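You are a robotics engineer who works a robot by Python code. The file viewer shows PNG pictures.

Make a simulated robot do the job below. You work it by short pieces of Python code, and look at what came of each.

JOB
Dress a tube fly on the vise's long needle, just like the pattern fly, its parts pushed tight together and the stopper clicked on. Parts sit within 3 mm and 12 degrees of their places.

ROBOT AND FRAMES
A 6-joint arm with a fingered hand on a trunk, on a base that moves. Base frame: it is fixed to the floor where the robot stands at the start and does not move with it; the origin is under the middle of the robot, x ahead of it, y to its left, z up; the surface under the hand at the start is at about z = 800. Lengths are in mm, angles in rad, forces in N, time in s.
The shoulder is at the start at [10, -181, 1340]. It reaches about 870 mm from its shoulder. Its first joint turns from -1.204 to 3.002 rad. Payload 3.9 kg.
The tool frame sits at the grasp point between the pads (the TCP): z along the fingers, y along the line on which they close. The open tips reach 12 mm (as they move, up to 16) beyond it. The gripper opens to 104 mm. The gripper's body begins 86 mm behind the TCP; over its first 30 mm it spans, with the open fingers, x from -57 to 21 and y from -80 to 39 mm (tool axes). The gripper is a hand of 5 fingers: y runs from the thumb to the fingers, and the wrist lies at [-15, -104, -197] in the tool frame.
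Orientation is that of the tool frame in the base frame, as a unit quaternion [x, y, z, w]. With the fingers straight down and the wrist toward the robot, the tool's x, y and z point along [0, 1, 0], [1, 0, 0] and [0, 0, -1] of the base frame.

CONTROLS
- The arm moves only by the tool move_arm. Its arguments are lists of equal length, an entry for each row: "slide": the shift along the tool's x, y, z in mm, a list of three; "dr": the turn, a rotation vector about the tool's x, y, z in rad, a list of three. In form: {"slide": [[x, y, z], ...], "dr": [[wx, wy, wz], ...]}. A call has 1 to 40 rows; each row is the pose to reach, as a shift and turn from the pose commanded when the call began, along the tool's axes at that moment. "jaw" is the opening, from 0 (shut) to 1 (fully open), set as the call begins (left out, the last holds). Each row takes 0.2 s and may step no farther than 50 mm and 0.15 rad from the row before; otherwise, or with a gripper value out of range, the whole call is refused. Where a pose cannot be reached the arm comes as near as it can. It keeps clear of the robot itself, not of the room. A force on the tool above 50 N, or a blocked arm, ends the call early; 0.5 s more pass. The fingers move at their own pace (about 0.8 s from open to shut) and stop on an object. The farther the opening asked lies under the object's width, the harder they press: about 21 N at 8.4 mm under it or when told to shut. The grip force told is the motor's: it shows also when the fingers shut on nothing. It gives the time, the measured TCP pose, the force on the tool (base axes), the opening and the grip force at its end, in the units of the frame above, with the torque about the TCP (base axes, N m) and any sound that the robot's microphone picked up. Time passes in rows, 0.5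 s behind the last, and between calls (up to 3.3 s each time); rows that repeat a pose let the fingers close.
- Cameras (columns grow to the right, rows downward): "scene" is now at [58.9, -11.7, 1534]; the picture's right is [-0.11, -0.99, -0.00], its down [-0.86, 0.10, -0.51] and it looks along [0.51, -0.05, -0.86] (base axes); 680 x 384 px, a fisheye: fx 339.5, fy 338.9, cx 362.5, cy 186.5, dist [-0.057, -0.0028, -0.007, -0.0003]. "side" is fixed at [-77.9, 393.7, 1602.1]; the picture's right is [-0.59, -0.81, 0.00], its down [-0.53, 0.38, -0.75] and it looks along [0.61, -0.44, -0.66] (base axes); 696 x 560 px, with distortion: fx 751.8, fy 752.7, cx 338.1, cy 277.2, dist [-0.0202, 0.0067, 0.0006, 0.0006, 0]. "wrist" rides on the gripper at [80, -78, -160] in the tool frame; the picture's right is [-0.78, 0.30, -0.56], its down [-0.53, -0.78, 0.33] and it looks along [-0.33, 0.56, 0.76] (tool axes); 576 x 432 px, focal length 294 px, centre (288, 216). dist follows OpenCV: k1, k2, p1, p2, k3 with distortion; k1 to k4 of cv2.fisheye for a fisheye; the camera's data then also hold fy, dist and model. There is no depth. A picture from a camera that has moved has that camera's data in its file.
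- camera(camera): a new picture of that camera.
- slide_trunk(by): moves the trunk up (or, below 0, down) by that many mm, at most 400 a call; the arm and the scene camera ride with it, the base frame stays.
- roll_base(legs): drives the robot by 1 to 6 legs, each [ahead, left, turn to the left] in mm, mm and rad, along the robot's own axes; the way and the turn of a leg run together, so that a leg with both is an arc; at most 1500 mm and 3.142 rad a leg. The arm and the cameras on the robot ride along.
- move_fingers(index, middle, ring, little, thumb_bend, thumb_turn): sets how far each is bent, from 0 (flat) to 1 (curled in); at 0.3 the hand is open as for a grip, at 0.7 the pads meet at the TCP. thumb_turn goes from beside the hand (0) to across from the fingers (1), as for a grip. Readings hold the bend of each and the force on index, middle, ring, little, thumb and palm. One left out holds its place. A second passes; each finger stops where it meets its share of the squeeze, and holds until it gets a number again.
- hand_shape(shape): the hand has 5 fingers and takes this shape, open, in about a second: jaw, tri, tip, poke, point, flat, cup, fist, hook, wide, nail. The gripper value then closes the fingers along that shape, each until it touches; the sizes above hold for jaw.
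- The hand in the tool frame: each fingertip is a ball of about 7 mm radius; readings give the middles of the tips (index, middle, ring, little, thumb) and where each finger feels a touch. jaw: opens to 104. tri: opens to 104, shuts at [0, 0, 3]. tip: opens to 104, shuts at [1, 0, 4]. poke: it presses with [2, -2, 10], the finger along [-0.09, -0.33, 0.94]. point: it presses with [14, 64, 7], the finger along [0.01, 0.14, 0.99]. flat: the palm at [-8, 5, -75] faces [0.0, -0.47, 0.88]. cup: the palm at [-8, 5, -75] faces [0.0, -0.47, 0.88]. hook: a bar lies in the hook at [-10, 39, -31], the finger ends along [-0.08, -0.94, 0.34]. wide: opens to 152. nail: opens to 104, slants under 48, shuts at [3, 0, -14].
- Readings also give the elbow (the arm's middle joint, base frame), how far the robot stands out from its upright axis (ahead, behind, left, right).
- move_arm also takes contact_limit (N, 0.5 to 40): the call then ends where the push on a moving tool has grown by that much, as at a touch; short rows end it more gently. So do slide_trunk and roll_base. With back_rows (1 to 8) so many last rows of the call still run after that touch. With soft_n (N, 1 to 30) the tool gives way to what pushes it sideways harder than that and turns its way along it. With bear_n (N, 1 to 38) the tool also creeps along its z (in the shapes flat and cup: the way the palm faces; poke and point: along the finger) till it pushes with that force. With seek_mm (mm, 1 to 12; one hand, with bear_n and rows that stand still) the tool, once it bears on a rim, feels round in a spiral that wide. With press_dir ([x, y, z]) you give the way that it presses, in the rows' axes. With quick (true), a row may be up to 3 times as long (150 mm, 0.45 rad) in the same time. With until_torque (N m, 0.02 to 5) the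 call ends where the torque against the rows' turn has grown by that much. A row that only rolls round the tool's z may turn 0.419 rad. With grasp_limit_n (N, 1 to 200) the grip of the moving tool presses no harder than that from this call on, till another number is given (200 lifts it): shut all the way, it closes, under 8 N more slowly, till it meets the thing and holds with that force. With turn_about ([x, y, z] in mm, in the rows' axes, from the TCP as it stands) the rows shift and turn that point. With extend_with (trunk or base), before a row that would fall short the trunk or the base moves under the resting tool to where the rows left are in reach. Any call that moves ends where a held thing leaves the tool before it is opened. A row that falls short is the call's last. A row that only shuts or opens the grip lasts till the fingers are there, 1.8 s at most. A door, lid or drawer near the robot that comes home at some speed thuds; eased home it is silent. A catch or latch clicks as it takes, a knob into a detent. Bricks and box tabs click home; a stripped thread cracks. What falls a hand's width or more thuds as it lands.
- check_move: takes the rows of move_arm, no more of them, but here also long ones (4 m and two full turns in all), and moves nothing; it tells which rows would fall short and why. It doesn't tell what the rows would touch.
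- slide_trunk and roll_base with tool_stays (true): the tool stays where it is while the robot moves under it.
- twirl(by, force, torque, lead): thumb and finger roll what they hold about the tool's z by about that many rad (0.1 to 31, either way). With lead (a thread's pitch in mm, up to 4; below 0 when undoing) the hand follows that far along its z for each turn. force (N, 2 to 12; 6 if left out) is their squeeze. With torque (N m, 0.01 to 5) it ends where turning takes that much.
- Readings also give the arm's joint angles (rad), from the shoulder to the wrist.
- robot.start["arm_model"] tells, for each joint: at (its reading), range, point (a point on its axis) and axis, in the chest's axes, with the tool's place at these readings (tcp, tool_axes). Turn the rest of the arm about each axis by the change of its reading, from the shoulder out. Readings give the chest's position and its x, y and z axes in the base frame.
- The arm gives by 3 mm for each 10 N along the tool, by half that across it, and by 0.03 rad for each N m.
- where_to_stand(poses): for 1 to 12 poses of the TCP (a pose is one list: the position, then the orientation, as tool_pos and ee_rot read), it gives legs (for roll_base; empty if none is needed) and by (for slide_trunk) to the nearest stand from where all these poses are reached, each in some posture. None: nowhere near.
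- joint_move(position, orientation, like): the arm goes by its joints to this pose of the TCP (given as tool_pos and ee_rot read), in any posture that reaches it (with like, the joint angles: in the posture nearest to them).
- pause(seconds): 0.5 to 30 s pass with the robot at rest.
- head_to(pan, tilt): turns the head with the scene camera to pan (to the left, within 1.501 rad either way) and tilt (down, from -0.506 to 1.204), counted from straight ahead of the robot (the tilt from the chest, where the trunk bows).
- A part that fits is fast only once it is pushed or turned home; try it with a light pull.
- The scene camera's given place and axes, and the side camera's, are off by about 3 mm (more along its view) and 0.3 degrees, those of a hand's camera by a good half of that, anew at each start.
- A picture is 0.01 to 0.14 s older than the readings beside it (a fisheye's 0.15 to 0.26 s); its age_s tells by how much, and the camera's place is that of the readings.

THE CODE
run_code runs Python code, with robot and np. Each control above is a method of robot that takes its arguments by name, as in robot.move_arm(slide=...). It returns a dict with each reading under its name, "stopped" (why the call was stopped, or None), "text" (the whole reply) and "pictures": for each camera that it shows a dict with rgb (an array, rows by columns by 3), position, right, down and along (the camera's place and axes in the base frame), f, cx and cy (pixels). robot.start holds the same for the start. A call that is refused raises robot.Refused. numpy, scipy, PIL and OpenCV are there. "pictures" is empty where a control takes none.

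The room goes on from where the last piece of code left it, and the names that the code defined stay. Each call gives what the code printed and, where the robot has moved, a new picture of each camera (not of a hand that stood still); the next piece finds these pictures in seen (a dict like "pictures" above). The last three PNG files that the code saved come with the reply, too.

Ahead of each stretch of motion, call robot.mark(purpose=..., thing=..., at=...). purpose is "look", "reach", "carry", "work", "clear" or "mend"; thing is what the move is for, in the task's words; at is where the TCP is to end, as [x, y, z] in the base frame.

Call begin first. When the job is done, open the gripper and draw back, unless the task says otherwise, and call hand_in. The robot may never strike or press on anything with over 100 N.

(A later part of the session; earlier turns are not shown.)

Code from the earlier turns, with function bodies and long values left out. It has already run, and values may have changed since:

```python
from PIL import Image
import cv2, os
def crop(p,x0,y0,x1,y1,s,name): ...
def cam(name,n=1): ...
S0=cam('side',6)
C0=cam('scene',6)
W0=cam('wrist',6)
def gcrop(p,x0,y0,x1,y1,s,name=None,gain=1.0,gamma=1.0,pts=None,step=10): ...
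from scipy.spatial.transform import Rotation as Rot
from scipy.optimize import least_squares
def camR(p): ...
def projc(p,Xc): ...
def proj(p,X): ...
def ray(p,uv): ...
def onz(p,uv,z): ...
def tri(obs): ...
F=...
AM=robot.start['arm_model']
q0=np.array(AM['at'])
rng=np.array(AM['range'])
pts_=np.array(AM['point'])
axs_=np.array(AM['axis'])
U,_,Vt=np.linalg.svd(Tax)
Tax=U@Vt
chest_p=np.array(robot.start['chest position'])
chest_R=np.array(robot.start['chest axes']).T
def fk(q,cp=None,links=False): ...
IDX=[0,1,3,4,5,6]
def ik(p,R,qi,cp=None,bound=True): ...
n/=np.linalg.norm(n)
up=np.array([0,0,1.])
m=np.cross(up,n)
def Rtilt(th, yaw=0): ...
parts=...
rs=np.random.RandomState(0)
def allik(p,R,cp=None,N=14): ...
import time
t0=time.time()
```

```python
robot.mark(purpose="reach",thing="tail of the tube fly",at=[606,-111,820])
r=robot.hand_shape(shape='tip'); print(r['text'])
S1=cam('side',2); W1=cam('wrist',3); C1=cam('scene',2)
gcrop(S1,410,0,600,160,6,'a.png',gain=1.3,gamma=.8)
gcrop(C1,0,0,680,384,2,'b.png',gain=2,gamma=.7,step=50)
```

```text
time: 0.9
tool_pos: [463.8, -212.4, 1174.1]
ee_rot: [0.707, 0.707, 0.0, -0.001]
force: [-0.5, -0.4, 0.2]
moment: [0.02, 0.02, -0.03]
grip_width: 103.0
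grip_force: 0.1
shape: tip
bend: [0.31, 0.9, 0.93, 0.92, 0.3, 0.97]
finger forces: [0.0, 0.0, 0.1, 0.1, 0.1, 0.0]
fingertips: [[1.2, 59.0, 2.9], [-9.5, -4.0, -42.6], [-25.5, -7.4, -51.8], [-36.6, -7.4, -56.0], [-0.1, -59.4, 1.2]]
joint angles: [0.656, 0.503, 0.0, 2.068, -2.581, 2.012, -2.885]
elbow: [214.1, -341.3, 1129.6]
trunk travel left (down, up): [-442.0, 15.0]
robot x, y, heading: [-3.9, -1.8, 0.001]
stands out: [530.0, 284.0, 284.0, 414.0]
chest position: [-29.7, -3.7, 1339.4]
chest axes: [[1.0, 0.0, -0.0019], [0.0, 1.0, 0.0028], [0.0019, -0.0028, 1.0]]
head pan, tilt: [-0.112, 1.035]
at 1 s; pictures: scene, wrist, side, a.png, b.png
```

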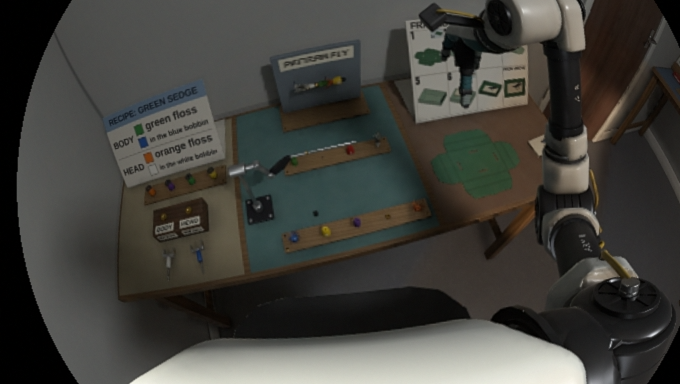

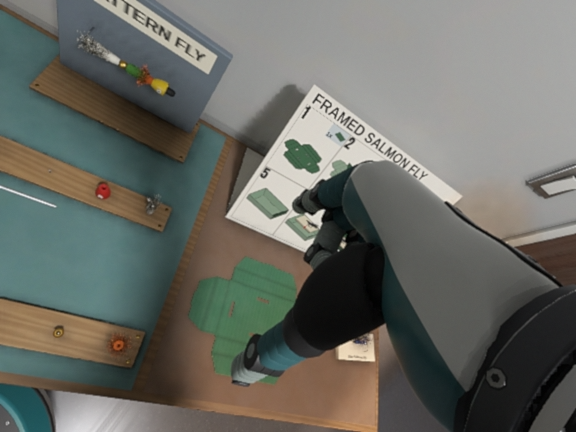

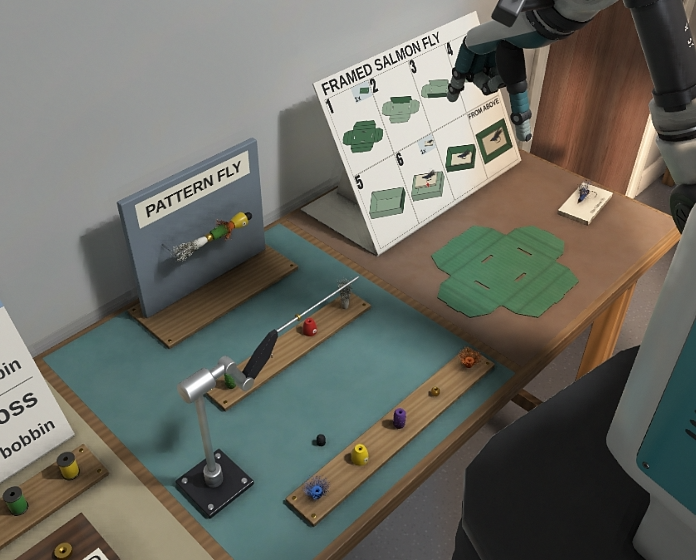

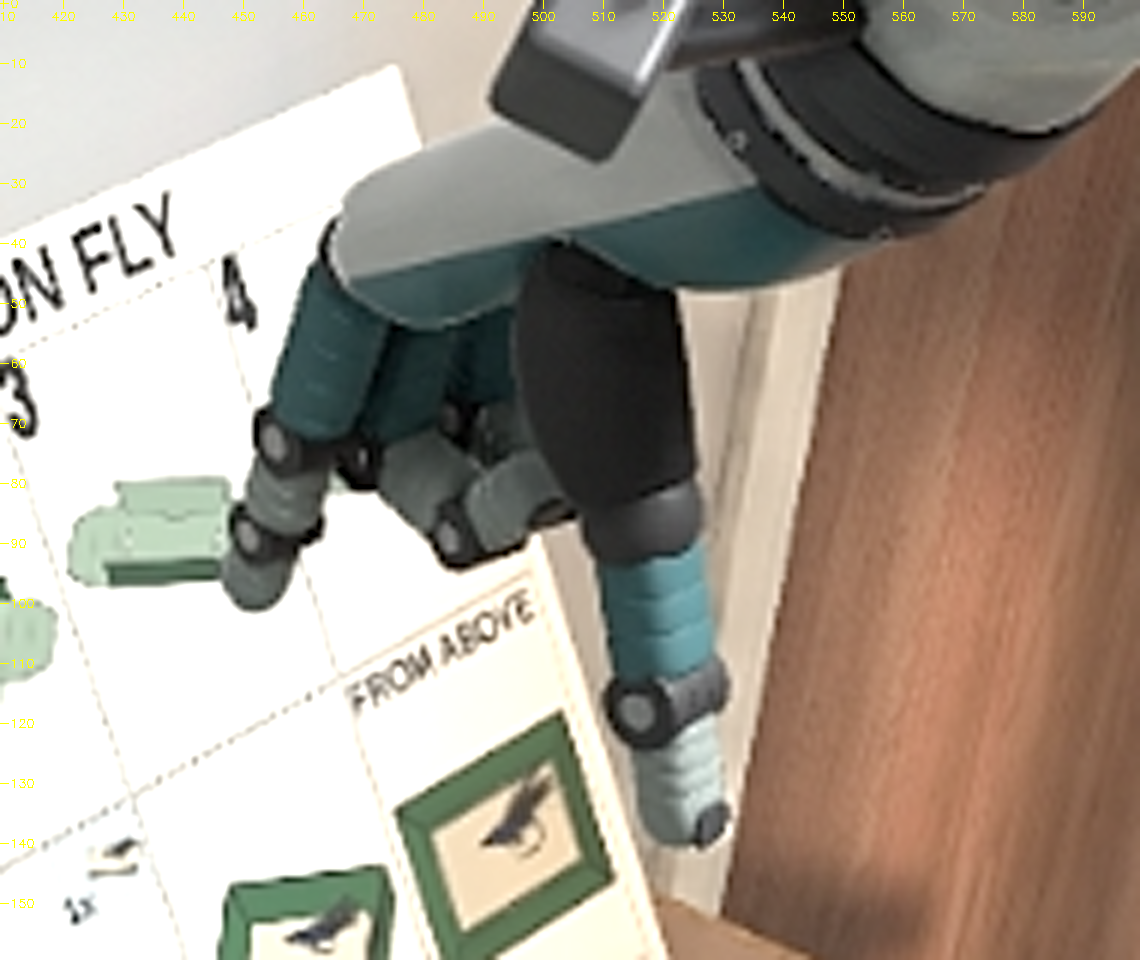

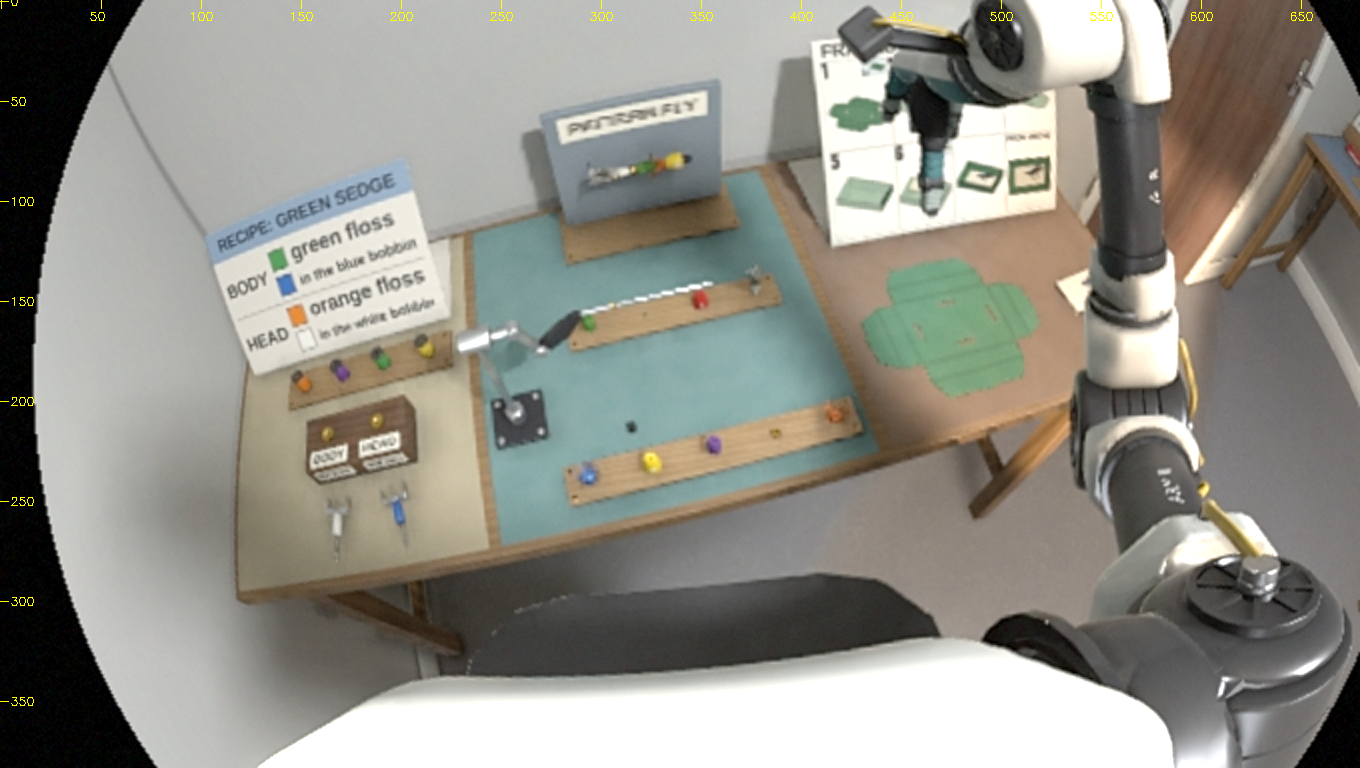

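```python
for nm,uv,z in [('tab L',(119,299),800),('tab mid',(437,229),800),('tab Lback',(124,180),800),('leg foot L',(226,322),0),('leg R',(488,256),0),('wall floor',(212,330),0),('base front',(360,292),300),('board TL',(271,57),1000),('base L',(283,131),808),('base R',(369,113),808),('instr BL',(416,123),800)]:
    print(nm,onz(C0,uv,z))
for nm,o in {'boardTL':[(S0,(122,206)),(C0,(271,58))],'boardTR':[(S0,(257,141)),(C0,(359.5,41))],'visehead':[(S0,(196,385)),(C0,(236.5,170))],'visebase':[(S0,(213,478)),(C0,(258,208))],'visejoint':[(S0,(247.8,384)),(C0,(270,174.5))],'instrTL':[(S0,(314,83)),(C0,(405.5,21))]}.items():
    X,e=tri(o); print(nm,X,np.array(e).ravel())
AX=axs_.copy(); AX[IDX]/=np.linalg.norm(AX[IDX],axis=1)[:,None]
def rodr(a,t):
    K=np.array([[0,-a[2],a[1]],[a[2],0,-a[0]],[-a[1],a[0],0]]); return np.eye(3)+np.sin(t)*K+(1-np.cos(t))*K@K
def fkc(q):
    R=np.eye(3); t=np.zeros(3); L=[];A=[]
    for i in IDX:
        L.append(R@pts_[i]+t); A.append(R@AX[i])
        Ri=rodr(AX[i],q[i]-q0[i]); t=R@(pts_[i]-Ri@pts_[i])+t; R=R@Ri
    return R@np.array(AM['tcp'])+t, R@Tax, np.array(L), np.array(A)
def ikf(p,R,qi,cp,cR,it=40):
    pc=cR.T@(np.array(p,float)-cp); Rc=cR.T@R; q=np.array(qi,float)
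    for _ in range(it):
        a,B,L,A=fkc(q); e=np.r_[pc-a,300*Rot.from_matrix(Rc@B.T).as_rotvec()]
        if np.linalg.norm(e)<.05: break
        J=np.vstack([np.cross(A,a-L).T,300*A.T]); d=np.linalg.solve(J.T@J+25*np.eye(6),J.T@e)
        d*=min(1,.4/np.abs(d).max()); q[IDX]+=d
    mg=np.minimum(q-rng[:,0],rng[:,1]-q)[IDX].min()
    return q,np.linalg.norm(e),mg,cp+L@cR.T
def stand(dx,dy,yaw,dz):
    Rz=Rot.from_rotvec([0,0,yaw]).as_matrix(); b=np.array([-3.9,-1.8,0])
    return b+np.array([dx,dy,dz])+Rz@(chest_p-b), Rz@chest_R
Rflip=Rot.from_rotvec(-np.pi/2*m).as_matrix()
qn=np.array([0,.4,0,1.6,.6,-1.,0.])
th=40
for (dx,dy,yaw,dz) in [(0,0,0,0),(0,0,0,-150),(-40,150,0,-100),(-60,250,0,-100),(-60,250,0,-200),(-60,250,0,0)]:
  cp,cR=stand(dx,dy,yaw,dz)
  for psi in (-40,-60,-80):
    print((dx,dy,yaw,dz),psi)
    Rp=Rtilt(th,psi); Rn=Rflip@Rp
    for k,p,R in [(k,parts[k],Rp) for k in ('tail','green','orange','yellow')]+[('tip',np.array([487,-45,986])+30*n,Rn),('col',np.array([470,58,986]),Rn)]:
        q,e,mg,L=ikf(p,R,qn,cp,cR); print('   ',k,q[IDX],round(e,1),round(mg,2),L[2].round(),L[4].round())
```

```text
7 -0.76  1.14 -1.3  -0.74  1.69] 0.0 -0.36 [100.  48. 968.] [400. 106. 961.]
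    orange [-0.27 -0.33  2.23 -0.31 -1.01  0.92] 0.0 0.07 [-47. -75. 881.] [ 231. -187.  956.]
    yellow [-0.65 -1.52  2.31  0.59 -0.26 -1.11] 167.8 -1.12 [  79.  143. 1213.] [207.  -4. 965.]
    tip [-0.18 -0.7   1.82 -2.89 -0.44  1.75] 0.0 -0.29 [ -8.  31. 935.] [299.  37. 965.]
    col [-0.42 -1.15  1.67 -3.65 -0.77  2.15] 0.0 -0.78 [ -18.  121. 1056.] [278. 170. 965.]
(0, 0, 0, -150) -80
    tail [ 0.34 -0.42  1.34 -0.99 -0.98  1.72] 0.0 -0.02 [139. -47. 916.] [441. -58. 961.]
    green [ 0.39 -0.76  0.87 -1.58 -1.03  2.26] 0.0 -0.36 [128.  47. 980.] [408. 165. 961.]
    orange [-0.27 -0.57  2.09 -0.82 -0.86  1.28] 0.0 -0.16 [-38.  -4. 913.] [ 239. -128.  956.]
    yellow [-0.81 -1.67  1.68 -1.06  0.25  0.71] 82.9 -1.27 [  34.  150. 1174.] [234.  92. 948.]
    tip [-0.09 -0.54  1.63 -2.94 -0.81  2.1 ] 0.0 -0.14 [ 12. -11. 905.] [317.  40. 907.]
    col [-0.11 -1.1   1.28 -0.32  1.16 -1.13] 0.0 -0.69 [  21.  113. 1037.] [295. 173. 907.]
(-40, 150, 0, -100) -40
    tail [ 0.47  0.19  1.23  0.42 -0.82  0.63] 0.0 0.59 [144. -92. 964.] [ 445. -176.  961.]
    green [ 0.35 -0.33  1.34 -0.21 -0.79  0.82] 0.0 0.07 [104.  76. 957.] [412.  47. 961.]
    orange [-0.25  0.63  1.9   0.58 -0.67  0.99] 0.0 0.61 [ -69. -227.  975.] [ 243. -246.  956.]
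    yellow [-0.26 -0.34  2.12 -0.   -0.97  0.54] 0.0 0.06 [-83.  78. 931.] [208. -24. 961.]
    tip [ 0.05 -0.32  1.76 -1.43 -0.49  0.42] 0.0 0.08 [ 15.  74. 929.] [ 302.   38. 1025.]
    col [-0.08 -0.68  1.69 -2.21 -0.42  0.9 ] 0.0 -0.28 [-22. 178. 982.] [ 281.  171. 1025.]
(-40, 150, 0, -100) -60
    tail [ 0.42  0.06  1.25 -0.13 -0.77  1.18] 0.0 0.46 [130. -50. 951.] [ 433. -117.  961.]
    green [ 0.33 -0.43  1.22 -0.8  -0.72  1.45] 0.0 -0.03 [ 93. 107. 965.] [400. 106. 961.]
    orange [-0.25  0.4   1.93  0.03 -0.8   1.4 ] 0.0 0.58 [ -79. -161.  938.] [ 231. -187.  956.]
    yellow [-0.32 -0.6   2.03 -0.48 -0.73  0.84] 0.0 -0.19 [-88. 155. 971.] [196.  35. 961.]
    tip [ 0.   -0.13  1.65 -2.1  -0.54  1.46] 0.0 0.27 [ -1.  13. 912.] [299.  37. 965.]
    col [-0.09 -0.51  1.63 -2.65 -0.58  1.68] 0.0 -0.11 [-28. 131. 950.] [278. 170. 965.]
(-40, 150, 0, -100) -80
    tail [ 0.44 -0.05  1.14 -0.64 -0.84  1.73] 0.0 0.35 [137. -14. 954.] [441. -58. 961.]
    green [ 0.38 -0.48  1.02 -1.24 -0.89  2.06] 0.0 -0.08 [107. 121. 979.] [408. 165. 961.]
    orange [-0.19  0.17  1.89 -0.4  -0.96  1.68] 0.0 0.57 [-64. -87. 914.] [ 239. -128.  956.]
    yellow [-0.34 -0.71  1.85 -1.15 -0.62  1.57] 0.0 -0.31 [-86. 184. 993.] [204.  94. 961.]
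    tip [ 0.05 -0.07  1.47 -2.45 -0.84  2.07] 0.0 0.33 [ 14.  -9. 912.] [317.  40. 907.]
    col [-0.01 -0.4   1.42 -2.8  -0.94  2.1 ] 0.0 -0.0 [ -3.  98. 936.] [295. 173. 907.]
(-60, 250, 0, -100) -40
    tail [ 0.66  0.36  0.89  0.73 -0.76  0.36] 0.0 0.76 [ 163.  -47. 1014.] [ 445. -176.  961.]
    green [ 0.4  -0.09  1.34  0.07 -0.84  0.75] 0.0 0.31 [106.  99. 949.] [412.  47. 961.]
    orange [-0.17  0.86  1.65  1.01 -0.55  0.74] 0.0 0.86 [ -59. -181. 1022.] [ 243. -246.  956.]
    yellow [-0.23  0.15  2.08  0.24 -0.93  0.84] 0.0 0.44 [-97.  19. 915.] [208. -24. 961.]
    tip [ 0.12  0.01  1.74 -1.08 -0.57  0.38] 0.0 0.41 [ 19.  67. 915.] [ 302.   38. 1025.]
    col [ 0.04 -0.41  1.74 -1.59 -0.47  0.5 ] 0.0 -0.01 [-10. 202. 939.] [ 281.  171. 1025.]
(-60, 250, 0, -100) -60
    tail [ 0.54  0.25  1.03  0.14 -0.68  1.04] 0.0 0.65 [140. -12. 981.] [ 433. -117.  961.]
    green [ 0.37 -0.22  1.27 -0.48 -0.77  1.3 ] 0.0 0.19 [ 94. 140. 950.] [400. 106. 961.]
    orange [-0.22  0.69  1.73  0.29 -0.62  1.45] 0.0 0.78 [ -77. -142.  985.] [ 231. -187.  956.]
    yellow [-0.24 -0.12  2.04 -0.25 -0.89  1.1 ] 0.0 0.28 [-101.  109.  914.] [196.  35. 961.]
    tip [ 0.06  0.16  1.58 -1.81 -0.56  1.47] 0.0 0.56 [ -1.  18. 916.] [299.  37. 965.]
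    col [-0.01 -0.23  1.65 -2.22 -0.54  1.49] 0.0 0.17 [-24. 143. 918.] [278. 170. 965.]
(-60, 250, 0, -100) -80
    tail [ 0.54  0.14  0.97 -0.42 -0.73  1.66] 0.0 0.54 [144.  22. 975.] [441. -58. 961.]
    green [ 0.41 -0.3   1.11 -0.96 -0.87  1.88] 0.0 0.11 [102. 165. 962.] [408. 165. 961.]
    orange [-0.16  0.5   1.74 -0.15 -0.86  1.81] 0.0 0.77 [-68. -89. 949.] [ 239. -128.  956.]
    yellow [-0.22 -0.32  1.93 -0.75 -0.87  1.5 ] 0.0 0.08 [-90. 174. 928.] [204.  94. 961.]
    tip [ 0.11  0.18  1.39 -2.25 -0.83  2.13] 0.0 0.58 [ 13.   9. 920.] [317.  40. 907.]
    col [ 0.04 -0.15  1.46 -2.54 -0.86  2.07] 0.0 0.25 [ -7. 118. 915.] [295. 173. 907.]
(-60, 250, 0, -200) -40
    tail [ 0.65  0.41  1.2   0.64 -1.    0.58] 0.0 0.81 [156. -62. 916.] [ 445. -176.  961.]
    green [ 0.47 -0.11  1.57  0.04 -1.13  0.78] 0.0 0.29 [124. 105. 860.] [412.  47. 961.]
    orange [-0.4   1.27  1.87  0.9  -0.38  1.28] 0.0 0.65 [ -61. -248. 1040.] [ 243. -246.  956.]
    yellow [-0.14  0.22  2.32  0.25 -1.25  0.96] 0.0 0.19 [-68.  -4. 817.] [208. -24. 961.]
    tip [ 0.28 -0.07  1.95 -0.76 -0.79 -0.1 ] 0.0 0.34 [ 70.  91. 832.] [ 302.   38. 1025.]
    col [ 0.18 -0.62  1.92 -1.26 -0.53 -0.13] 0.0 -0.22 [ 27. 262. 882.] [ 281.  171. 1025.]
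(-60, 250, 0, -200) -60
    tail [ 0.57  0.29  1.31  0.16 -0.98  1.07] 0.0 0.69 [144. -26. 888.] [ 433. -117.  961.]
    green [ 0.44 -0.26  1.52 -0.43 -1.06  1.16] 0.0 0.14 [112. 155. 864.] [400. 106. 961.]
    orange [-0.36  1.07  1.96  0.31 -0.69  1.84] 0.0 0.55 [ -79. -222.  981.] [ 231. -187.  956.]
    yellow [-0.12 -0.18  2.3  -0.25 -1.26  0.98] 0.0 0.22 [-60. 127. 813.] [196.  35. 961.]
    tip [ 0.16  0.08  1.8  -1.35 -0.53  0.84] 0.0 0.48 [ 31.  43. 819.] [299.  37. 965.]
    col [ 0.08 -0.38  1.84 -1.9  -0.41  0.97] 0.0 0.02 [  2. 191. 836.] [278. 170. 965.]
(-60, 250, 0, -200) -80
    tail [ 0.58  0.16  1.27 -0.3  -1.04  1.49] 0.0 0.56 [152.  16. 882.] [441. -58. 961.]
    green [ 0.47 -0.36  1.36 -0.87 -1.09  1.62] 0.0 0.04 [114. 186. 877.] [408. 165. 961.]
    orange [-0.17  0.71  2.01  0.02 -1.13  1.87] 0.0 0.5 [ -64. -148.  889.] [ 239. -128.  956.]
    yellow [-0.1  -0.47  2.18 -0.73 -1.12  1.19] 0.0 -0.07 [-51. 218. 843.] [204.  94. 961.]
    tip [ 0.15  0.19  1.64 -1.98 -0.67  1.77] 0.0 0.59 [ 25.   8. 823.] [317.  40. 907.]
    col [ 0.07 -0.22  1.72 -2.4  -0.63  1.8 ] 0.0 0.18 [  3. 141. 820.] [295. 173. 907.]
(-60, 250, 0, 0) -40
    tail [ 1.02  0.33  0.    1.26 -0.44 -0.42] 22.9 -0.03 [ 196.  -32. 1143.] [ 432. -160.  976.]
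    green [ 0.45 -0.07  0.95  0.14 -0.5   0.69] 0.0 0.33 [ 119.   93. 1056.] [412.  47. 961.]
    orange [-0.02  0.65  1.31  1.19 -0.53  0.28] 0.0 1.05 [ -26. -131. 1076.] [ 243. -246.  956.]
    yellow [-0.22  0.11  1.76  0.3  -0.64  0.7 ] 0.0 0.51 [ -94.   33. 1013.] [208. -24. 961.]
    tip [ 0.06  0.09  1.45 -1.59 -0.49  1.07] 0.0 0.5 [  -2.   37. 1013.] [ 302.   38. 1025.]
    col [-0.01 -0.24  1.49 -1.95 -0.52  1.11] 0.0 0.16 [ -24.  149. 1019.] [ 281.  171. 1025.]
(-60, 250, 0, 0) -60
    tail [ 0.8   0.2   0.28  0.33 -0.19  0.75] 0.0 0.24 [ 202.    2. 1136.] [ 433. -117.  961.]
    green [ 0.41 -0.16  0.83 -0.74 -0.42  1.68] 0.0 0.25 [ 107.  120. 1053.] [400. 106. 961.]
    orange [-0.1   0.49  1.4   0.32 -0.41  1.18] 0.0 0.89 [ -51.  -88. 1047.] [ 231. -187.  956.]
    yellow [-0.25 -0.08  1.69 -0.34 -0.55  1.27] 0.0 0.32 [-103.   95. 1013.] [196.  35. 961.]
    tip [ 0.06  0.17  1.29 -2.18 -0.68  1.94] 0.0 0.57 [  -1.   13. 1017.] [299.  37. 965.]
    col [ 0.   -0.14  1.35 -2.42 -0.74  1.85] 0.0 0.26 [ -21.  116. 1013.] [278. 170. 965.]
(-60, 250, 0, 0) -80
    tail [ 0.72  0.17  0.2  -1.22 -0.26  2.52] 0.0 0.16 [ 187.   12. 1116.] [441. -58. 961.]
    green [ 0.47 -0.21  0.65 -1.24 -0.65  2.37] 0.0 0.19 [ 123.  138. 1066.] [408. 165. 961.]
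    orange [-0.09  0.36  1.36 -0.36 -0.54  1.89] 0.0 0.76 [ -50.  -49. 1029.] [ 239. -128.  956.]
    yellow [-0.22 -0.2   1.57 -0.93 -0.64  1.92] 0.0 0.2 [ -94.  134. 1017.] [204.  94. 961.]
    tip [ 0.17  0.16  1.   -2.45 -1.06  2.42] 0.0 0.42 [  34.   18. 1023.] [317.  40. 907.]
    col [ 0.11 -0.11  1.06 -2.61 -1.13  2.29] 0.0 0.25 [  16.  104. 1017.] [295. 173. 907.]
at 1 s; pictures: none, as the robot has not moved
```

```python
for nm,uv,z in [('tab L',(119,299),800),('tab mid',(437,229),800),('tab Lback',(124,180),800),('leg foot L',(226,322),0),('leg R',(488,256),0),('wall floor',(212,330),0),('base front',(360,292),300),('base L',(283,131),808),('base R',(369,113),808),('instr BL',(416,123),800)]:
    print(nm,onz(C0,uv,z))
for nm,o in {'boardTL':[(S0,(122,206)),(C0,(271,58))],'boardTR':[(S0,(257,141)),(C0,(359.5,41))],'visehead':[(S0,(196,385)),(C0,(236.5,170))],'visebase':[(S0,(213,478)),(C0,(258,208))],'visejoint':[(S0,(247.8,384)),(C0,(270,174.5))],'instrTL':[(S0,(314,83)),(C0,(405.5,21))]}.items():
    X,e=tri(o); print(nm,X,np.array(e).ravel())
def clear(L,cp,cR):
    Lc=(L-cp)@cR
    P=np.array([Lc[2]+(Lc[4]-Lc[2])*t for t in np.linspace(0,1,5)])
    return np.hypot(P[:,0]-10,P[:,1]).min()
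def score(p,R,cp,cR):
    best=None
    for qi in (qn,np.array([0,.2,0,1.5,-1.2,-1.,0.])):
        q,e,mg,L=ikf(p,R,qi,cp,cR,it=25)
        s=min(mg,(clear(L,cp,cR)-180)/150,-q[5]-.15,q[3]-.4) if e<1 else -1
        if best is None or s>best[0]: best=(s,q,L)
        if s>.25: break
    return best
res=[];t0=time.time()
for dx in (-100,0):
 for dy in (100,200,300):
  for yaw in (0,.3,.6):
   for dz in (0,-130):
    cp,cR=stand(dx,dy,yaw,dz)
    for psi in (20,0,-20,-40):
        Rp=Rtilt(42,psi); Rn=Rflip@Rp
        s=[score(p,Rn,cp,cR)[0] for p in (np.array([487,-45,986])+30*n,np.array([470,58,986]))]
        res.append((min(s),dx,dy,yaw,dz,psi))
res.sort(reverse=True)
for r_ in res[:25]: print(np.array(r_))
print(time.time()-t0)
```

```text
tab L [210.97 639.41 800.  ]
tab mid [ 352.96 -221.93  800.  ]
tab Lback [601.12 704.23 800.  ]
leg foot L [288.42 619.86   0.  ]
leg R [ 489.22 -686.46    0.  ]
wall floor [245.55 698.06   0.  ]
base front [335.89 -30.1  300.  ]
base L [694.61 147.79 808.  ]
base R [ 731.35 -103.72  808.  ]
instr BL [ 686.23 -235.76  800.  ]
boardTL [ 765.28  146.15 1015.47] [-1.56 -3.43  0.25  1.83]
boardTR [ 795.31  -84.91 1019.77] [-1.09 -2.69  0.16  1.55]
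visehead [446.29 205.26 986.23] [-1.25 -1.79  0.28  1.11]
visebase [447.54 205.8  812.84] [-1.34 -1.69  0.3   1.02]
visejoint [452.78 142.51 942.5 ] [-2.44 -3.39  0.56  2.19]
instrTL [ 822.05 -209.2  1065.15] [-0.52 -1.51  0.06  0.86]
[   0.51 -100.    200.      0.6     0.      0.  ]
[   0.48 -100.    300.      0.3     0.     20.  ]
[   0.45 -100.    300.      0.6     0.    -40.  ]
[   0.45 -100.    300.      0.3  -130.      0.  ]
[   0.44 -100.    300.      0.3  -130.    -20.  ]
[   0.42 -100.    200.      0.6     0.    -40.  ]
[   0.4 -100.   300.     0.3    0.     0. ]
[   0.39 -100.    300.      0.3     0.    -40.  ]
[   0.39 -100.    300.      0.3  -130.    -40.  ]
[   0.39 -100.    200.      0.6     0.    -20.  ]
[   0.38 -100.    200.      0.6  -130.    -40.  ]
[   0.3 -100.   300.     0.3    0.   -20. ]
[   0.29 -100.    100.      0.6     0.     20.  ]
[   0.26 -100.    200.      0.6     0.     20.  ]
[  0.25   0.   300.     0.3    0.   -40.  ]
[   0.25 -100.    200.      0.3     0.     20.  ]
[   0.23 -100.    200.      0.3  -130.     20.  ]
[   0.22 -100.    100.      0.6  -130.      0.  ]
[   0.2 -100.   300.     0.3 -130.    20. ]
[   0.2 -100.   100.     0.6    0.     0. ]
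[  0.19   0.   200.     0.6    0.    20.  ]
[   0.17 -100.    200.      0.3  -130.      0.  ]
[  0.17   0.   300.     0.3    0.    20.  ]
[   0.15 -100.    300.      0.      0.     20.  ]
[   0.13 -100.    100.      0.6  -130.    -20.  ]
2.3746047019958496
at 1 s; pictures: none, as the robot has not moved
```

```python
def seg(a,b,r,k=None):
    a=np.array(a,float);b=np.array(b,float); k=k or max(2,int(np.linalg.norm(b-a)/(0.7*r))+1)
    return [np.r_[a+(b-a)*t,r] for t in np.linspace(0,1,k)]
def handsph(w=30):
    h=w/2+7
    S=[]
    S+=seg((1,h,4),(3,h+14,-12),8)+seg((3,h+14,-12),(6,48,-32),9)+seg((6,48,-32),(10,32,-72),11)   # index
    S+=seg((0,-h,3),(0,-h-12,-22),9)+seg((0,-h-12,-22),(0,-40,-55),11)+seg((0,-40,-55),(0,-35,-90),17) # thumb
    for x,dz in ((-10,0),(-27,-8),(-42,-13)):
        S+=seg((x,-4,-43+dz),(x,16,-30+dz),8)+seg((x,16,-30+dz),(x-2,34,-42+dz),9)+seg((x-2,34,-42+dz),(x-3,28,-76+dz/2),10)
    for x in (5,-17,-40): S+=seg((x,18,-85),(-15+(x+17)*.6,-45,-125),20)
    S+=seg((-15,-50,-125),(-15,-104,-197),40)
    S+=[np.r_[85,-85,-170,27]]+seg((85,-90,-178),(10,-105,-198),14)
    return np.array(S)
def armsph(L,A):
    # L: points of joints 0,1,3,4,5,6 ; A: their axes
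    f=L[3]+A[3]*((L[4]-L[3])@A[3])
    S=seg(L[1],L[2],55)+seg(L[2],L[3],52)+seg(L[3],f,38)+seg(f,L[4]+(L[4]-f)*.3,42)+seg(L[4],L[5],42)
    return np.array(S)
def body(q,cp,cR,w=30):
    a,B,L,A=fkc(q); p=cp+cR@a; R=cR@B; L=cp+L@cR.T; A=A@cR.T
    H=handsph(w); H=np.c_[p+H[:,:3]@R.T,H[:,3]]
    return H,armsph(L,A)
def drawsph(p,S,s,name,box=None,gain=1.5):
    im=cv2.resize(np.clip(p['rgb']*gain,0,255).astype(np.uint8),None,fx=s,fy=s,interpolation=cv2.INTER_CUBIC)
    for x in S:
        if (x[:3]-p['position'])@p['along']<30: continue
        u=proj(p,x[:3]); d=np.linalg.norm(x[:3]-p['position'])
        cv2.circle(im,(int((u[0]+.5)*s),int((u[1]+.5)*s)),int(x[3]/d*p['f']*s),(255,0,0),1)
    if box: im=im[box[1]*s:box[3]*s,box[0]*s:box[2]*s]
    Image.fromarray(im).save(name)
H,Ar=body(np.array(r['joint angles']),chest_p,chest_R,103)
drawsph(C1,np.vstack([H,Ar]),3,'a.png',(380,0,680,384),2)
drawsph(S1,np.vstack([H,Ar]),4,'b.png',(400,0,696,220),1.2)
```

```text
at 1 s; pictures: a.png, b.png
```

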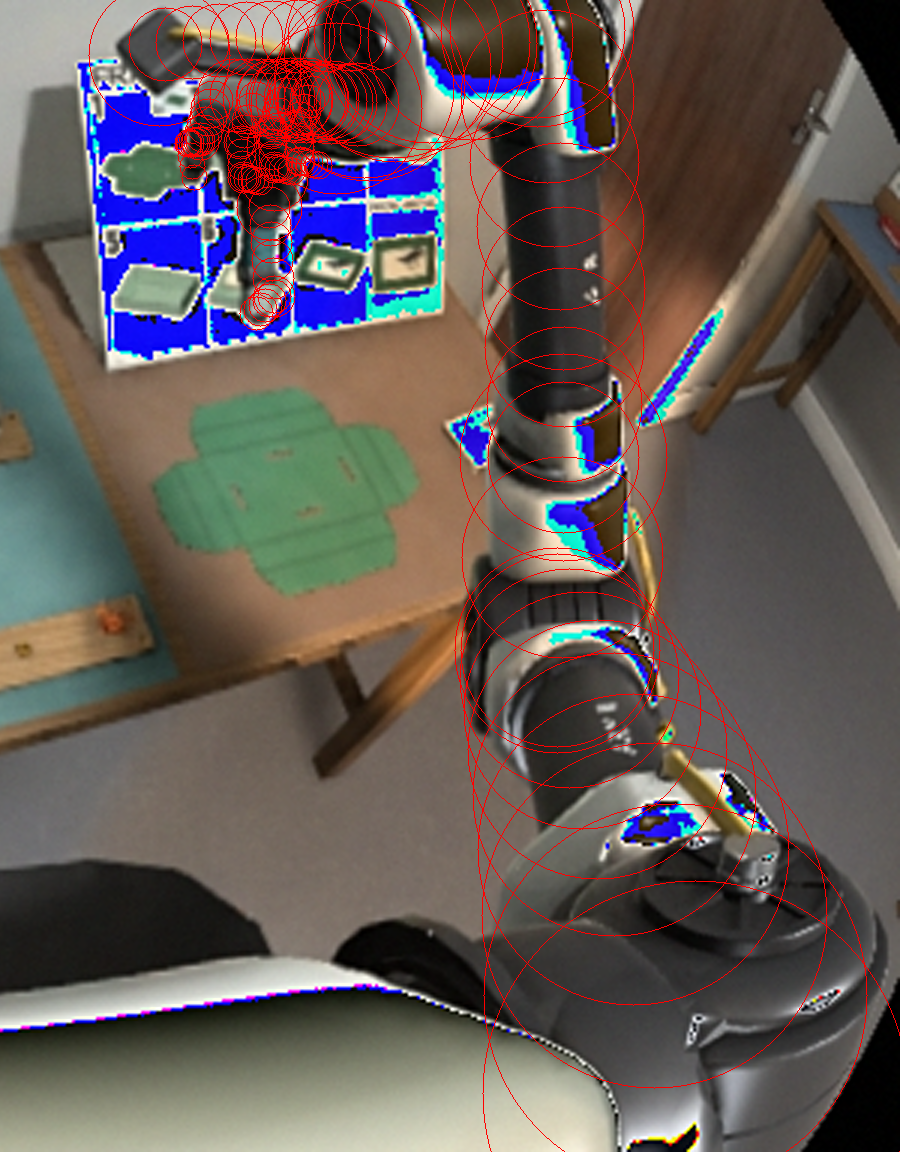

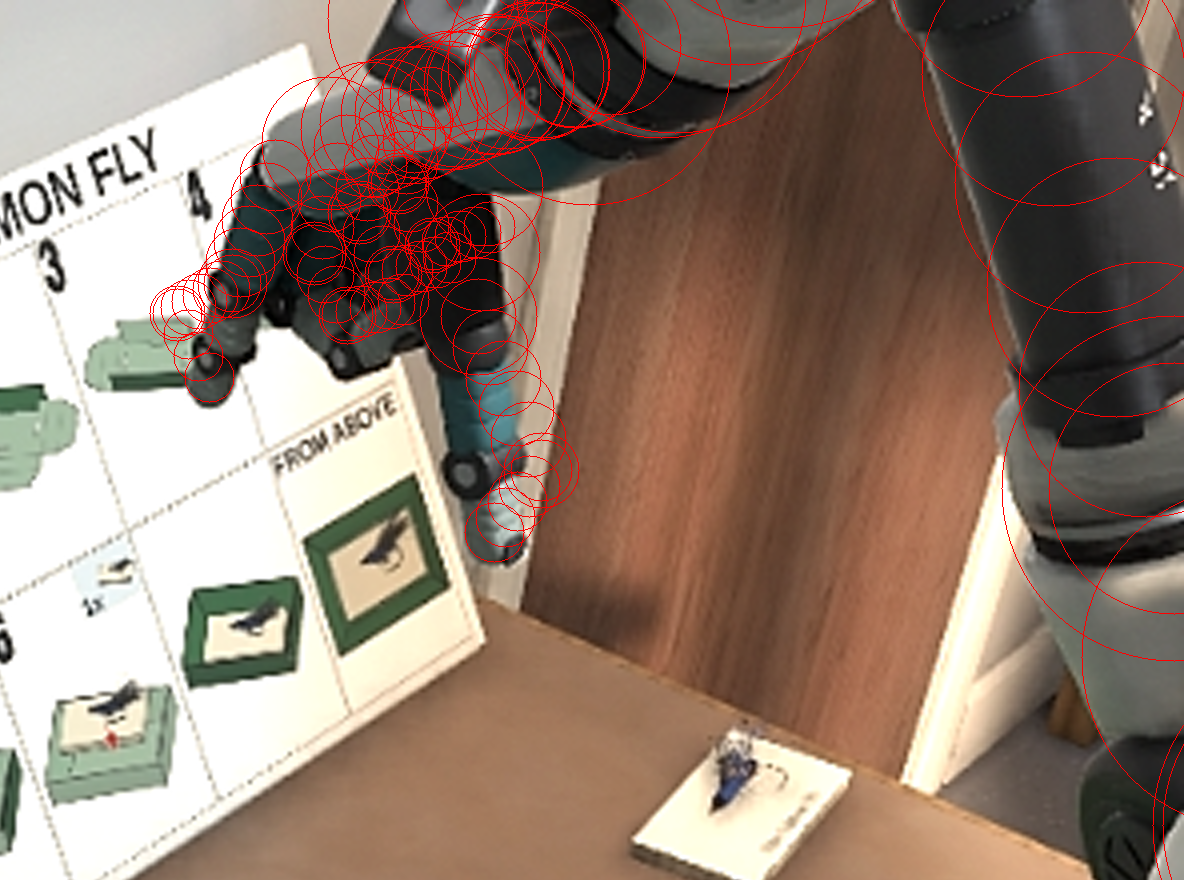

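```python
TIP=np.array([487.5,-44.7,986.]); COL=np.array([470.2,58.6,986.5]); ROOT=np.array([465.5,91,987.])
allparts={'tail':(606,-111,808,30,8),'bead':(392,-106.5,808,11,6),'green':(573,112,808,21,7),'orange':(404,-181,808,12,8),'yellow':(369,41,808,21,10),'stop':(422,63,800,13,6),'red':(591,-36,808,21,10),'purple':(380.5,-33,808,21,7),'blue':(357,115,808,12,8)}
VISE=[(ROOT-n*6,(457,142,943),10),((457,142,943),(453,170,986),9),((453,170,986),(443,228,986),15),((447,206,812),(446,205,986),7)]
def dseg(P,a,b):
    a=np.array(a,float);b=np.array(b,float); t=np.clip((P-a)@(b-a)/((b-a)@(b-a)),0,1); return np.linalg.norm(P-a-t[:,None]*(b-a),axis=1)
def dbox(P,c,h):
    D=P-np.array(c,float); Q=np.abs(np.c_[D@m,D@n,D[:,2]])-np.array(h,float)
    return np.linalg.norm(np.maximum(Q,0),axis=1)+np.minimum(Q.max(1),0)
def room(S,skip=(),needle_r=2,detail=False):
    P=S[:,:3];rr=S[:,3]; D={}
    D['vise']=np.min([dseg(P,a,b)-r_ for a,b,r_ in VISE],0)
    if 'needle' not in skip: D['needle']=dseg(P,ROOT,TIP)-needle_r
    D['board']=dbox(P,(770,30,910),(45,125,112))
    D['instr']=np.min([dseg(P,np.array([686,-236,800])+n*s,np.array([822,-209,1065])+n*s)-10 for s in (0,60,120,180,240,300)],0)
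    if 'table' not in skip: D['table']=dbox(P,np.array([353,-222,785])+m*250-n*100,(250,790,15))
    D['parts']=np.min([dseg(P,(v[0],v[1],v[2]),(v[0],v[1],v[2]+v[3]-v[4]+.1))-v[4] for k,v in allparts.items() if k not in skip],0)
    out={k:round(float((d-rr).min()),1) for k,d in D.items()}
    return out if detail else min(out.values())
seeds=(qn,np.array([0,.2,0,1.5,-1.2,-1.,0.]),np.array([.3,.3,0,1.3,1.2,-1.,0.]))
def score2(p,R,cp,cR,skip,needle_r=8):
    best=(-9,None,None)
    for qi in seeds:
        q,e,mg,L=ikf(p,R,qi,cp,cR,it=20)
        if e>1: continue
        s=min(mg,(clear(L,cp,cR)-180)/150,-q[5]-.15,q[3]-.4)
        if s>-.3:
            H,Ar=body(q,cp,cR,25); s=min(s,room(Ar,skip)/100,room(H[H[:,2]>840] if 'table' in skip else H,skip,needle_r)/70)
        if s>best[0]: best=(s,q,L)
        if mg>0 and q[5]<0: break
    return best
# hand alone: which yaws are free at each part
for k in ('tail','bead','green','orange','yellow','stop'):
    for th in (40,):
        o=[]
        for psi in range(-120,121,20):
            R=Rtilt(th,psi); H=handsph(28); p=np.array(parts[k],float); Hs=np.c_[p+H[:,:3]@R.T,H[:,3]]
            o.append((psi,round(room(Hs,(k,'table'),8))))
        print(k,th,o)
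for th in (35,40,45):
  o=[]
  for psi in range(-80,61,20):
    R=Rflip@Rtilt(th,psi); H=handsph(28); p=COL+n*8; Hs=np.c_[p+H[:,:3]@R.T,H[:,3]]
    o.append((psi,round(room(Hs,('needle',)))))
  print('collar',th,o)
```

```text
tail 40 [(-120, -2), (-100, -20), (-80, -16), (-60, 11), (-40, 33), (-20, 50), (0, 51), (20, 43), (40, 39), (60, 12), (80, -26), (100, 2), (120, -39)]
bead 40 [(-120, 18), (-100, 23), (-80, 22), (-60, 22), (-40, 6), (-20, -3), (0, 2), (20, 13), (40, 25), (60, 25), (80, 25), (100, 14), (120, 15)]
green 40 [(-120, -1), (-100, -39), (-80, -30), (-60, -4), (-40, -7), (-20, -12), (0, -23), (20, 13), (40, 40), (60, 29), (80, -22), (100, -58), (120, -74)]
orange 40 [(-120, 27), (-100, 28), (-80, 36), (-60, 42), (-40, 47), (-20, 54), (0, 61), (20, 54), (40, 47), (60, 39), (80, 30), (100, 23), (120, 24)]
yellow 40 [(-120, 28), (-100, 27), (-80, 19), (-60, 20), (-40, 4), (-20, -6), (0, -1), (20, 11), (40, 20), (60, 18), (80, -11), (100, -15), (120, -6)]
stop 40 [(-120, -5), (-100, -14), (-80, -11), (-60, -2), (-40, 4), (-20, 0), (0, 2), (20, 11), (40, 20), (60, 2), (80, -18), (100, -23), (120, -1)]
collar 35 [(-80, 19), (-60, 19), (-40, 19), (-20, 19), (0, 18), (20, 18), (40, 18), (60, 18)]
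collar 40 [(-80, 23), (-60, 22), (-40, 22), (-20, 22), (0, 22), (20, 22), (40, 22), (60, 22)]
collar 45 [(-80, 26), (-60, 26), (-40, 26), (-20, 25), (0, 25), (20, 25), (40, 25), (60, 25)]
at 1 s; pictures: none, as the robot has not moved
```

```python
def evalstand(st,th=40,verbose=False):
    cp,cR=stand(*st); out={}
    ns={}
    for psi in (-60,-40,-20,0,20,35):
        Rn=Rflip@Rtilt(th,psi)
        ns[psi]=min(score2(p,Rn,cp,cR,('needle',))[0] for p in (TIP+25*n,COL+8*n))
    b=max(ns,key=ns.get); out['needle']=(round(ns[b],2),b)
    if ns[b]<0 and not verbose: return out
    for k,ps in {'green':(25,35,45,55),'tail':(-40,-20,0,20),'orange':(-60,-40,-20,0,20),'bead':(-60,20,40)}.items():
        sc={psi:score2(np.array(parts[k],float),Rtilt(th,psi),cp,cR,(k,'table'))[0] for psi in ps}
        b=max(sc,key=sc.get); out[k]=(round(sc[b],2),b)
    sc={psi:min(score2(np.array(parts['yellow'],float),Rtilt(th,psi),cp,cR,('yellow','table'))[0],score2(TIP-n*20,Rflip@Rtilt(th,psi),cp,cR,('needle',))[0]) for psi in (-60,-45,20,35)}
    b=max(sc,key=sc.get); out['yellow']=(round(sc[b],2),b)
    return out
t0=time.time(); RES=[]
import itertools
for st in itertools.product((-100,-20),(100,200,300),(0.3,.6,.9),(0,-120)):
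    o=evalstand(st); RES.append((st,o))
    if len(o)>1: print(st,{k:(float(v[0]),v[1]) for k,v in o.items()})
print(time.time()-t0)
```

```text
(-100, 100, 0.3, 0) {'needle': (0.12, 35), 'green': (-9.0, 25), 'tail': (0.26, -40), 'orange': (0.65, 0), 'bead': (0.47, 20), 'yellow': (0.25, 35)}
(-100, 100, 0.3, -120) {'needle': (0.09, 35), 'green': (-9.0, 25), 'tail': (0.71, -20), 'orange': (0.86, 20), 'bead': (0.47, 20), 'yellow': (0.2, 20)}
(-100, 100, 0.6, 0) {'needle': (0.31, 20), 'green': (-9.0, 25), 'tail': (0.35, -20), 'orange': (0.5, 20), 'bead': (0.47, 20), 'yellow': (0.27, 20)}
(-100, 100, 0.6, -120) {'needle': (0.27, 0), 'green': (-0.1, 35), 'tail': (0.59, 0), 'orange': (-9.0, -60), 'bead': (0.25, 40), 'yellow': (0.2, -45)}
(-100, 100, 0.9, 0) {'needle': (0.32, -60), 'green': (0.15, 25), 'tail': (-0.58, -20), 'orange': (-0.19, 20), 'bead': (0.13, 40), 'yellow': (0.29, -60)}
(-100, 100, 0.9, -120) {'needle': (0.21, -60), 'green': (-0.01, 35), 'tail': (-0.35, 0), 'orange': (-9.0, -60), 'bead': (-9.0, -60), 'yellow': (0.28, -60)}
(-100, 200, 0.3, 0) {'needle': (0.28, 35), 'green': (-9.0, 25), 'tail': (-0.04, -40), 'orange': (0.38, -20), 'bead': (0.33, 20), 'yellow': (0.33, 35)}
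(-100, 200, 0.3, -120) {'needle': (0.24, 20), 'green': (-9.0, 25), 'tail': (0.42, -40), 'orange': (0.54, 0), 'bead': (0.47, 20), 'yellow': (0.27, 20)}
(-100, 200, 0.6, 0) {'needle': (0.32, -60), 'green': (-9.0, 25), 'tail': (0.11, -40), 'orange': (0.19, 0), 'bead': (0.43, 20), 'yellow': (0.29, -60)}
(-100, 200, 0.6, -120) {'needle': (0.32, -60), 'green': (-0.15, 25), 'tail': (0.35, -20), 'orange': (-0.11, 20), 'bead': (0.23, 40), 'yellow': (0.29, -60)}
(-100, 200, 0.9, 0) {'needle': (0.32, -60), 'green': (-9.0, 25), 'tail': (-0.26, -40), 'orange': (-0.83, -20), 'bead': (-0.16, 20), 'yellow': (0.03, -60)}
(-100, 300, 0.3, 0) {'needle': (0.32, -60), 'green': (-9.0, 25), 'tail': (-9.0, -40), 'orange': (0.19, -40), 'bead': (0.06, -60), 'yellow': (0.33, 35)}
(-100, 300, 0.3, -120) {'needle': (0.32, -60), 'green': (-9.0, 25), 'tail': (0.39, -40), 'orange': (0.16, 0), 'bead': (0.39, 20), 'yellow': (0.29, -60)}
(-100, 300, 0.6, 0) {'needle': (0.32, -60), 'green': (-9.0, 25), 'tail': (-9.0, -40), 'orange': (-0.57, -40), 'bead': (-0.84, -60), 'yellow': (0.27, 20)}
(-100, 300, 0.9, 0) {'needle': (0.17, -60), 'green': (-9.0, 25), 'tail': (-9.0, -40), 'orange': (-0.8, -40), 'bead': (-1.19, -60), 'yellow': (-0.44, -60)}
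(-20, 100, 0.6, 0) {'needle': (0.03, 35), 'green': (0.07, 35), 'tail': (0.56, 0), 'orange': (0.07, 20), 'bead': (0.36, 40), 'yellow': (0.24, 20)}
(-20, 100, 0.9, 0) {'needle': (0.21, -60), 'green': (0.3, 45), 'tail': (-0.12, 0), 'orange': (-0.53, 20), 'bead': (-0.2, -60), 'yellow': (0.2, -45)}
(-20, 100, 0.9, -120) {'needle': (0.19, -60), 'green': (0.37, 45), 'tail': (-0.64, 20), 'orange': (-9.0, -60), 'bead': (-0.5, -60), 'yellow': (0.15, -45)}
(-20, 200, 0.3, 0) {'needle': (0.17, 35), 'green': (-9.0, 25), 'tail': (0.43, -20), 'orange': (0.56, 0), 'bead': (0.47, 20), 'yellow': (0.26, 35)}
(-20, 200, 0.3, -120) {'needle': (0.1, 20), 'green': (-0.11, 45), 'tail': (0.57, -20), 'orange': (0.35, 20), 'bead': (0.36, 40), 'yellow': (0.18, 20)}
(-20, 200, 0.6, 0) {'needle': (0.25, -60), 'green': (0.18, 35), 'tail': (0.28, -20), 'orange': (0.25, 20), 'bead': (0.36, 40), 'yellow': (0.29, -60)}
(-20, 200, 0.6, -120) {'needle': (0.29, -60), 'green': (-0.14, 55), 'tail': (0.26, 0), 'orange': (-9.0, -60), 'bead': (-9.0, -60), 'yellow': (0.22, -60)}
(-20, 200, 0.9, 0) {'needle': (0.28, -60), 'green': (0.37, 35), 'tail': (-0.59, -40), 'orange': (-0.89, -20), 'bead': (-0.08, 40), 'yellow': (0.0, -60)}
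(-20, 300, 0.3, 0) {'needle': (0.32, -60), 'green': (-9.0, 25), 'tail': (0.33, -40), 'orange': (0.28, -20), 'bead': (-0.03, 20), 'yellow': (0.29, -60)}
(-20, 300, 0.3, -120) {'needle': (0.32, -60), 'green': (-0.15, 35), 'tail': (0.58, -20), 'orange': (0.12, 20), 'bead': (0.36, 40), 'yellow': (0.29, -60)}
(-20, 300, 0.6, 0) {'needle': (0.32, -60), 'green': (0.15, 25), 'tail': (0.11, -40), 'orange': (-0.7, -40), 'bead': (-0.04, 20), 'yellow': (0.22, 35)}
(-20, 300, 0.9, 0) {'needle': (0.04, -60), 'green': (0.25, 25), 'tail': (-0.55, -40), 'orange': (-0.89, -40), 'bead': (-1.15, -60), 'yellow': (-0.45, -60)}
32.56978893280029
at 1 s; pictures: none, as the robot has not moved
```

```python
def detail(st,p,R,skip):
    cp,cR=stand(*st); s,q,L=score2(np.array(p,float),R,cp,cR,skip)
    if q is None: return 'none'
    H,Ar=body(q,cp,cR,25); a=room(Ar,skip,detail=True); h=room(H,skip,8,detail=True)
    return f"{s:.2f} q{q[IDX]} torso {clear(L,cp,cR):.0f} arm {min(a,key=a.get)} {min(a.values())} hand {min(h,key=h.get)} {min(h.values())}"
RES=[]
for st in itertools.product((-30,0),(150,190,230),(.5,.6,.7),(0,-40)):
    o=evalstand(st); RES.append((min(v[0] for v in o.values()),st,{k:(float(v[0]),v[1]) for k,v in o.items()}))
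RES.sort(key=lambda x:-x[0])
for x in RES[:7]: print(x)
st=RES[0][1]
for psi in (-60,-40,-20,0,20,35):
    for nm,p in (('tip',TIP+25*n),('col',COL+8*n)): print(psi,nm,detail(st,p,Rflip@Rtilt(40,psi),('needle',)))
for k,ps in {'green':(25,35,45,55),'tail':(-40,-20,0),'orange':(-20,0,20),'bead':(20,40),'yellow':(-60,-45,20,35)}.items():
    for psi in ps: print(k,psi,detail(st,parts[k],Rtilt(40,psi),(k,'table')))
```

```text
(np.float64(0.16), (-30, 150, 0.6, 0), {'needle': (0.2, 20), 'green': (0.17, 35), 'tail': (0.17, -20), 'orange': (0.16, 20), 'bead': (0.36, 40), 'yellow': (0.2, -45)})
(0.12, (0, 230, 0.5, -40), {'needle': (0.22, -60), 'green': (0.12, 45), 'tail': (0.27, -20), 'orange': (0.18, 20), 'bead': (0.36, 40), 'yellow': (0.29, -60)})
(0.1, (0, 190, 0.6, 0), {'needle': (0.18, 20), 'green': (0.1, 35), 'tail': (0.18, -20), 'orange': (0.1, 20), 'bead': (0.36, 40), 'yellow': (0.29, -60)})
(np.float64(0.1), (0, 230, 0.5, 0), {'needle': (0.21, -60), 'green': (0.17, 35), 'tail': (0.38, -20), 'orange': (0.1, 20), 'bead': (0.36, 40), 'yellow': (0.29, -60)})
(0.09, (-30, 230, 0.5, -40), {'needle': (0.32, -60), 'green': (0.09, 35), 'tail': (0.39, -20), 'orange': (0.27, 20), 'bead': (0.36, 40), 'yellow': (0.29, -60)})
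(np.float64(0.08), (-30, 230, 0.5, 0), {'needle': (0.31, -60), 'green': (0.09, 25), 'tail': (0.32, -20), 'orange': (0.08, 0), 'bead': (0.36, 20), 'yellow': (0.29, -60)})
(np.float64(0.07), (0, 190, 0.5, 0), {'needle': (0.07, 35), 'green': (0.1, 35), 'tail': (0.26, -20), 'orange': (0.32, 20), 'bead': (0.36, 40), 'yellow': (0.26, 20)})
-60 tip 0.68 q[-0.39  0.36  1.62 -1.64 -1.28  1.63] torso 289 arm parts 68.6 hand vise 47.8
-60 col 0.05 q[-0.23  0.02  1.56 -1.94 -1.23  1.53] torso 187 arm table 68.5 hand vise 22.4
-40 tip 0.69 q[-0.42  0.37  1.82 -1.3  -1.2   1.14] torso 292 arm vise 92.2 hand vise 56.5
-40 col -0.09 q[-0.23 -0.04  1.75 -1.63 -1.09  1.01] torso 167 arm vise 75.7 hand vise 22.2
-20 tip 0.54 q[-0.35  0.38  1.97 -0.92 -1.29  0.61] torso 298 arm vise 91.9 hand vise 59.9
-20 col -0.21 q[-0.14 -0.09  1.86 -1.29 -1.17  0.44] torso 148 arm vise 75.7 hand vise 22.0
0 tip 0.47 q[-0.2   0.41  2.02 -0.6  -1.54  0.2 ] torso 310 arm vise 91.3 hand vise 59.7
0 col -0.11 q[ 0.01 -0.08  1.88 -1.03 -1.44  0.01] torso 164 arm vise 75.6 hand vise 21.8
20 tip 0.20 q[-0.02  0.43  1.94 -0.39 -1.81 -0.09] torso 321 arm vise 84.7 hand vise 59.4
20 col 0.20 q[ 0.18 -0.02  1.78 -0.84 -1.75 -0.25] torso 210 arm vise 75.4 hand vise 21.7
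35 tip 0.04 q[ 0.12  0.43  1.81 -0.3  -1.97 -0.27] torso 329 arm vise 81.7 hand vise 59.3
35 col 0.06 q[ 0.3   0.03  1.65 -0.72 -1.94 -0.39] torso 245 arm vise 74.6 hand vise 21.7
green 25 -0.00 q[ 0.31  0.6   0.98  1.49 -1.03 -0.43] torso 392 arm needle -0.2 hand needle 19.3
green 35 0.17 q[ 0.55  0.57  0.63  1.46 -1.23 -0.72] torso 409 arm needle 16.5 hand needle 32.7
green 45 none
green 55 none
tail -40 0.02 q[-0.3   0.74  1.22  0.03 -0.17  1.86] torso 401 arm parts 66.6 hand needle 32.6
tail -20 0.17 q[-0.22  0.93  1.17  1.79 -0.32  0.07] torso 444 arm needle 90.6 hand parts 50.6
tail 0 0.14 q[ 0.26  0.89  0.54  1.98 -0.94 -0.68] torso 449 arm instr 124.6 hand instr 51.3
orange -20 -0.57 q[-1.09  1.06  1.62  1.31  0.42  0.76] torso 477 arm parts 168.5 hand parts 54.3
orange 0 -0.38 q[-0.84  1.16  1.12  3.24 -0.71 -1.3 ] torso 484 arm parts 179.0 hand parts 60.7
orange 20 0.16 q[-0.56  1.1   0.95  2.71 -1.03 -1.15] torso 474 arm parts 184.8 hand parts 53.8
bead 20 0.09 q[-0.69  1.14  1.29  2.77 -0.73 -1.11] torso 480 arm parts 74.8 hand parts 12.6
bead 40 0.36 q[-0.43  1.05  1.15  2.33 -1.1  -1.04] torso 465 arm parts 73.4 hand parts 25.3
yellow -60 0.18 q[-0.65  0.04  1.82 -0.98 -0.72  2.39] torso 207 arm parts 137.5 hand parts 20.0
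yellow -45 0.20 q[-0.71  0.2   1.83 -0.88 -0.52  2.3 ] torso 254 arm parts 123.5 hand parts 8.6
yellow 20 0.20 q[-0.66  0.94  1.84  1.79 -0.35 -0.24] torso 445 arm parts 72.1 hand parts 11.1
yellow 35 0.33 q[-0.51  0.93  1.7   1.92 -0.68 -0.5 ] torso 445 arm parts 68.3 hand parts 19.9
at 1 s; pictures: none, as the robot has not moved
```

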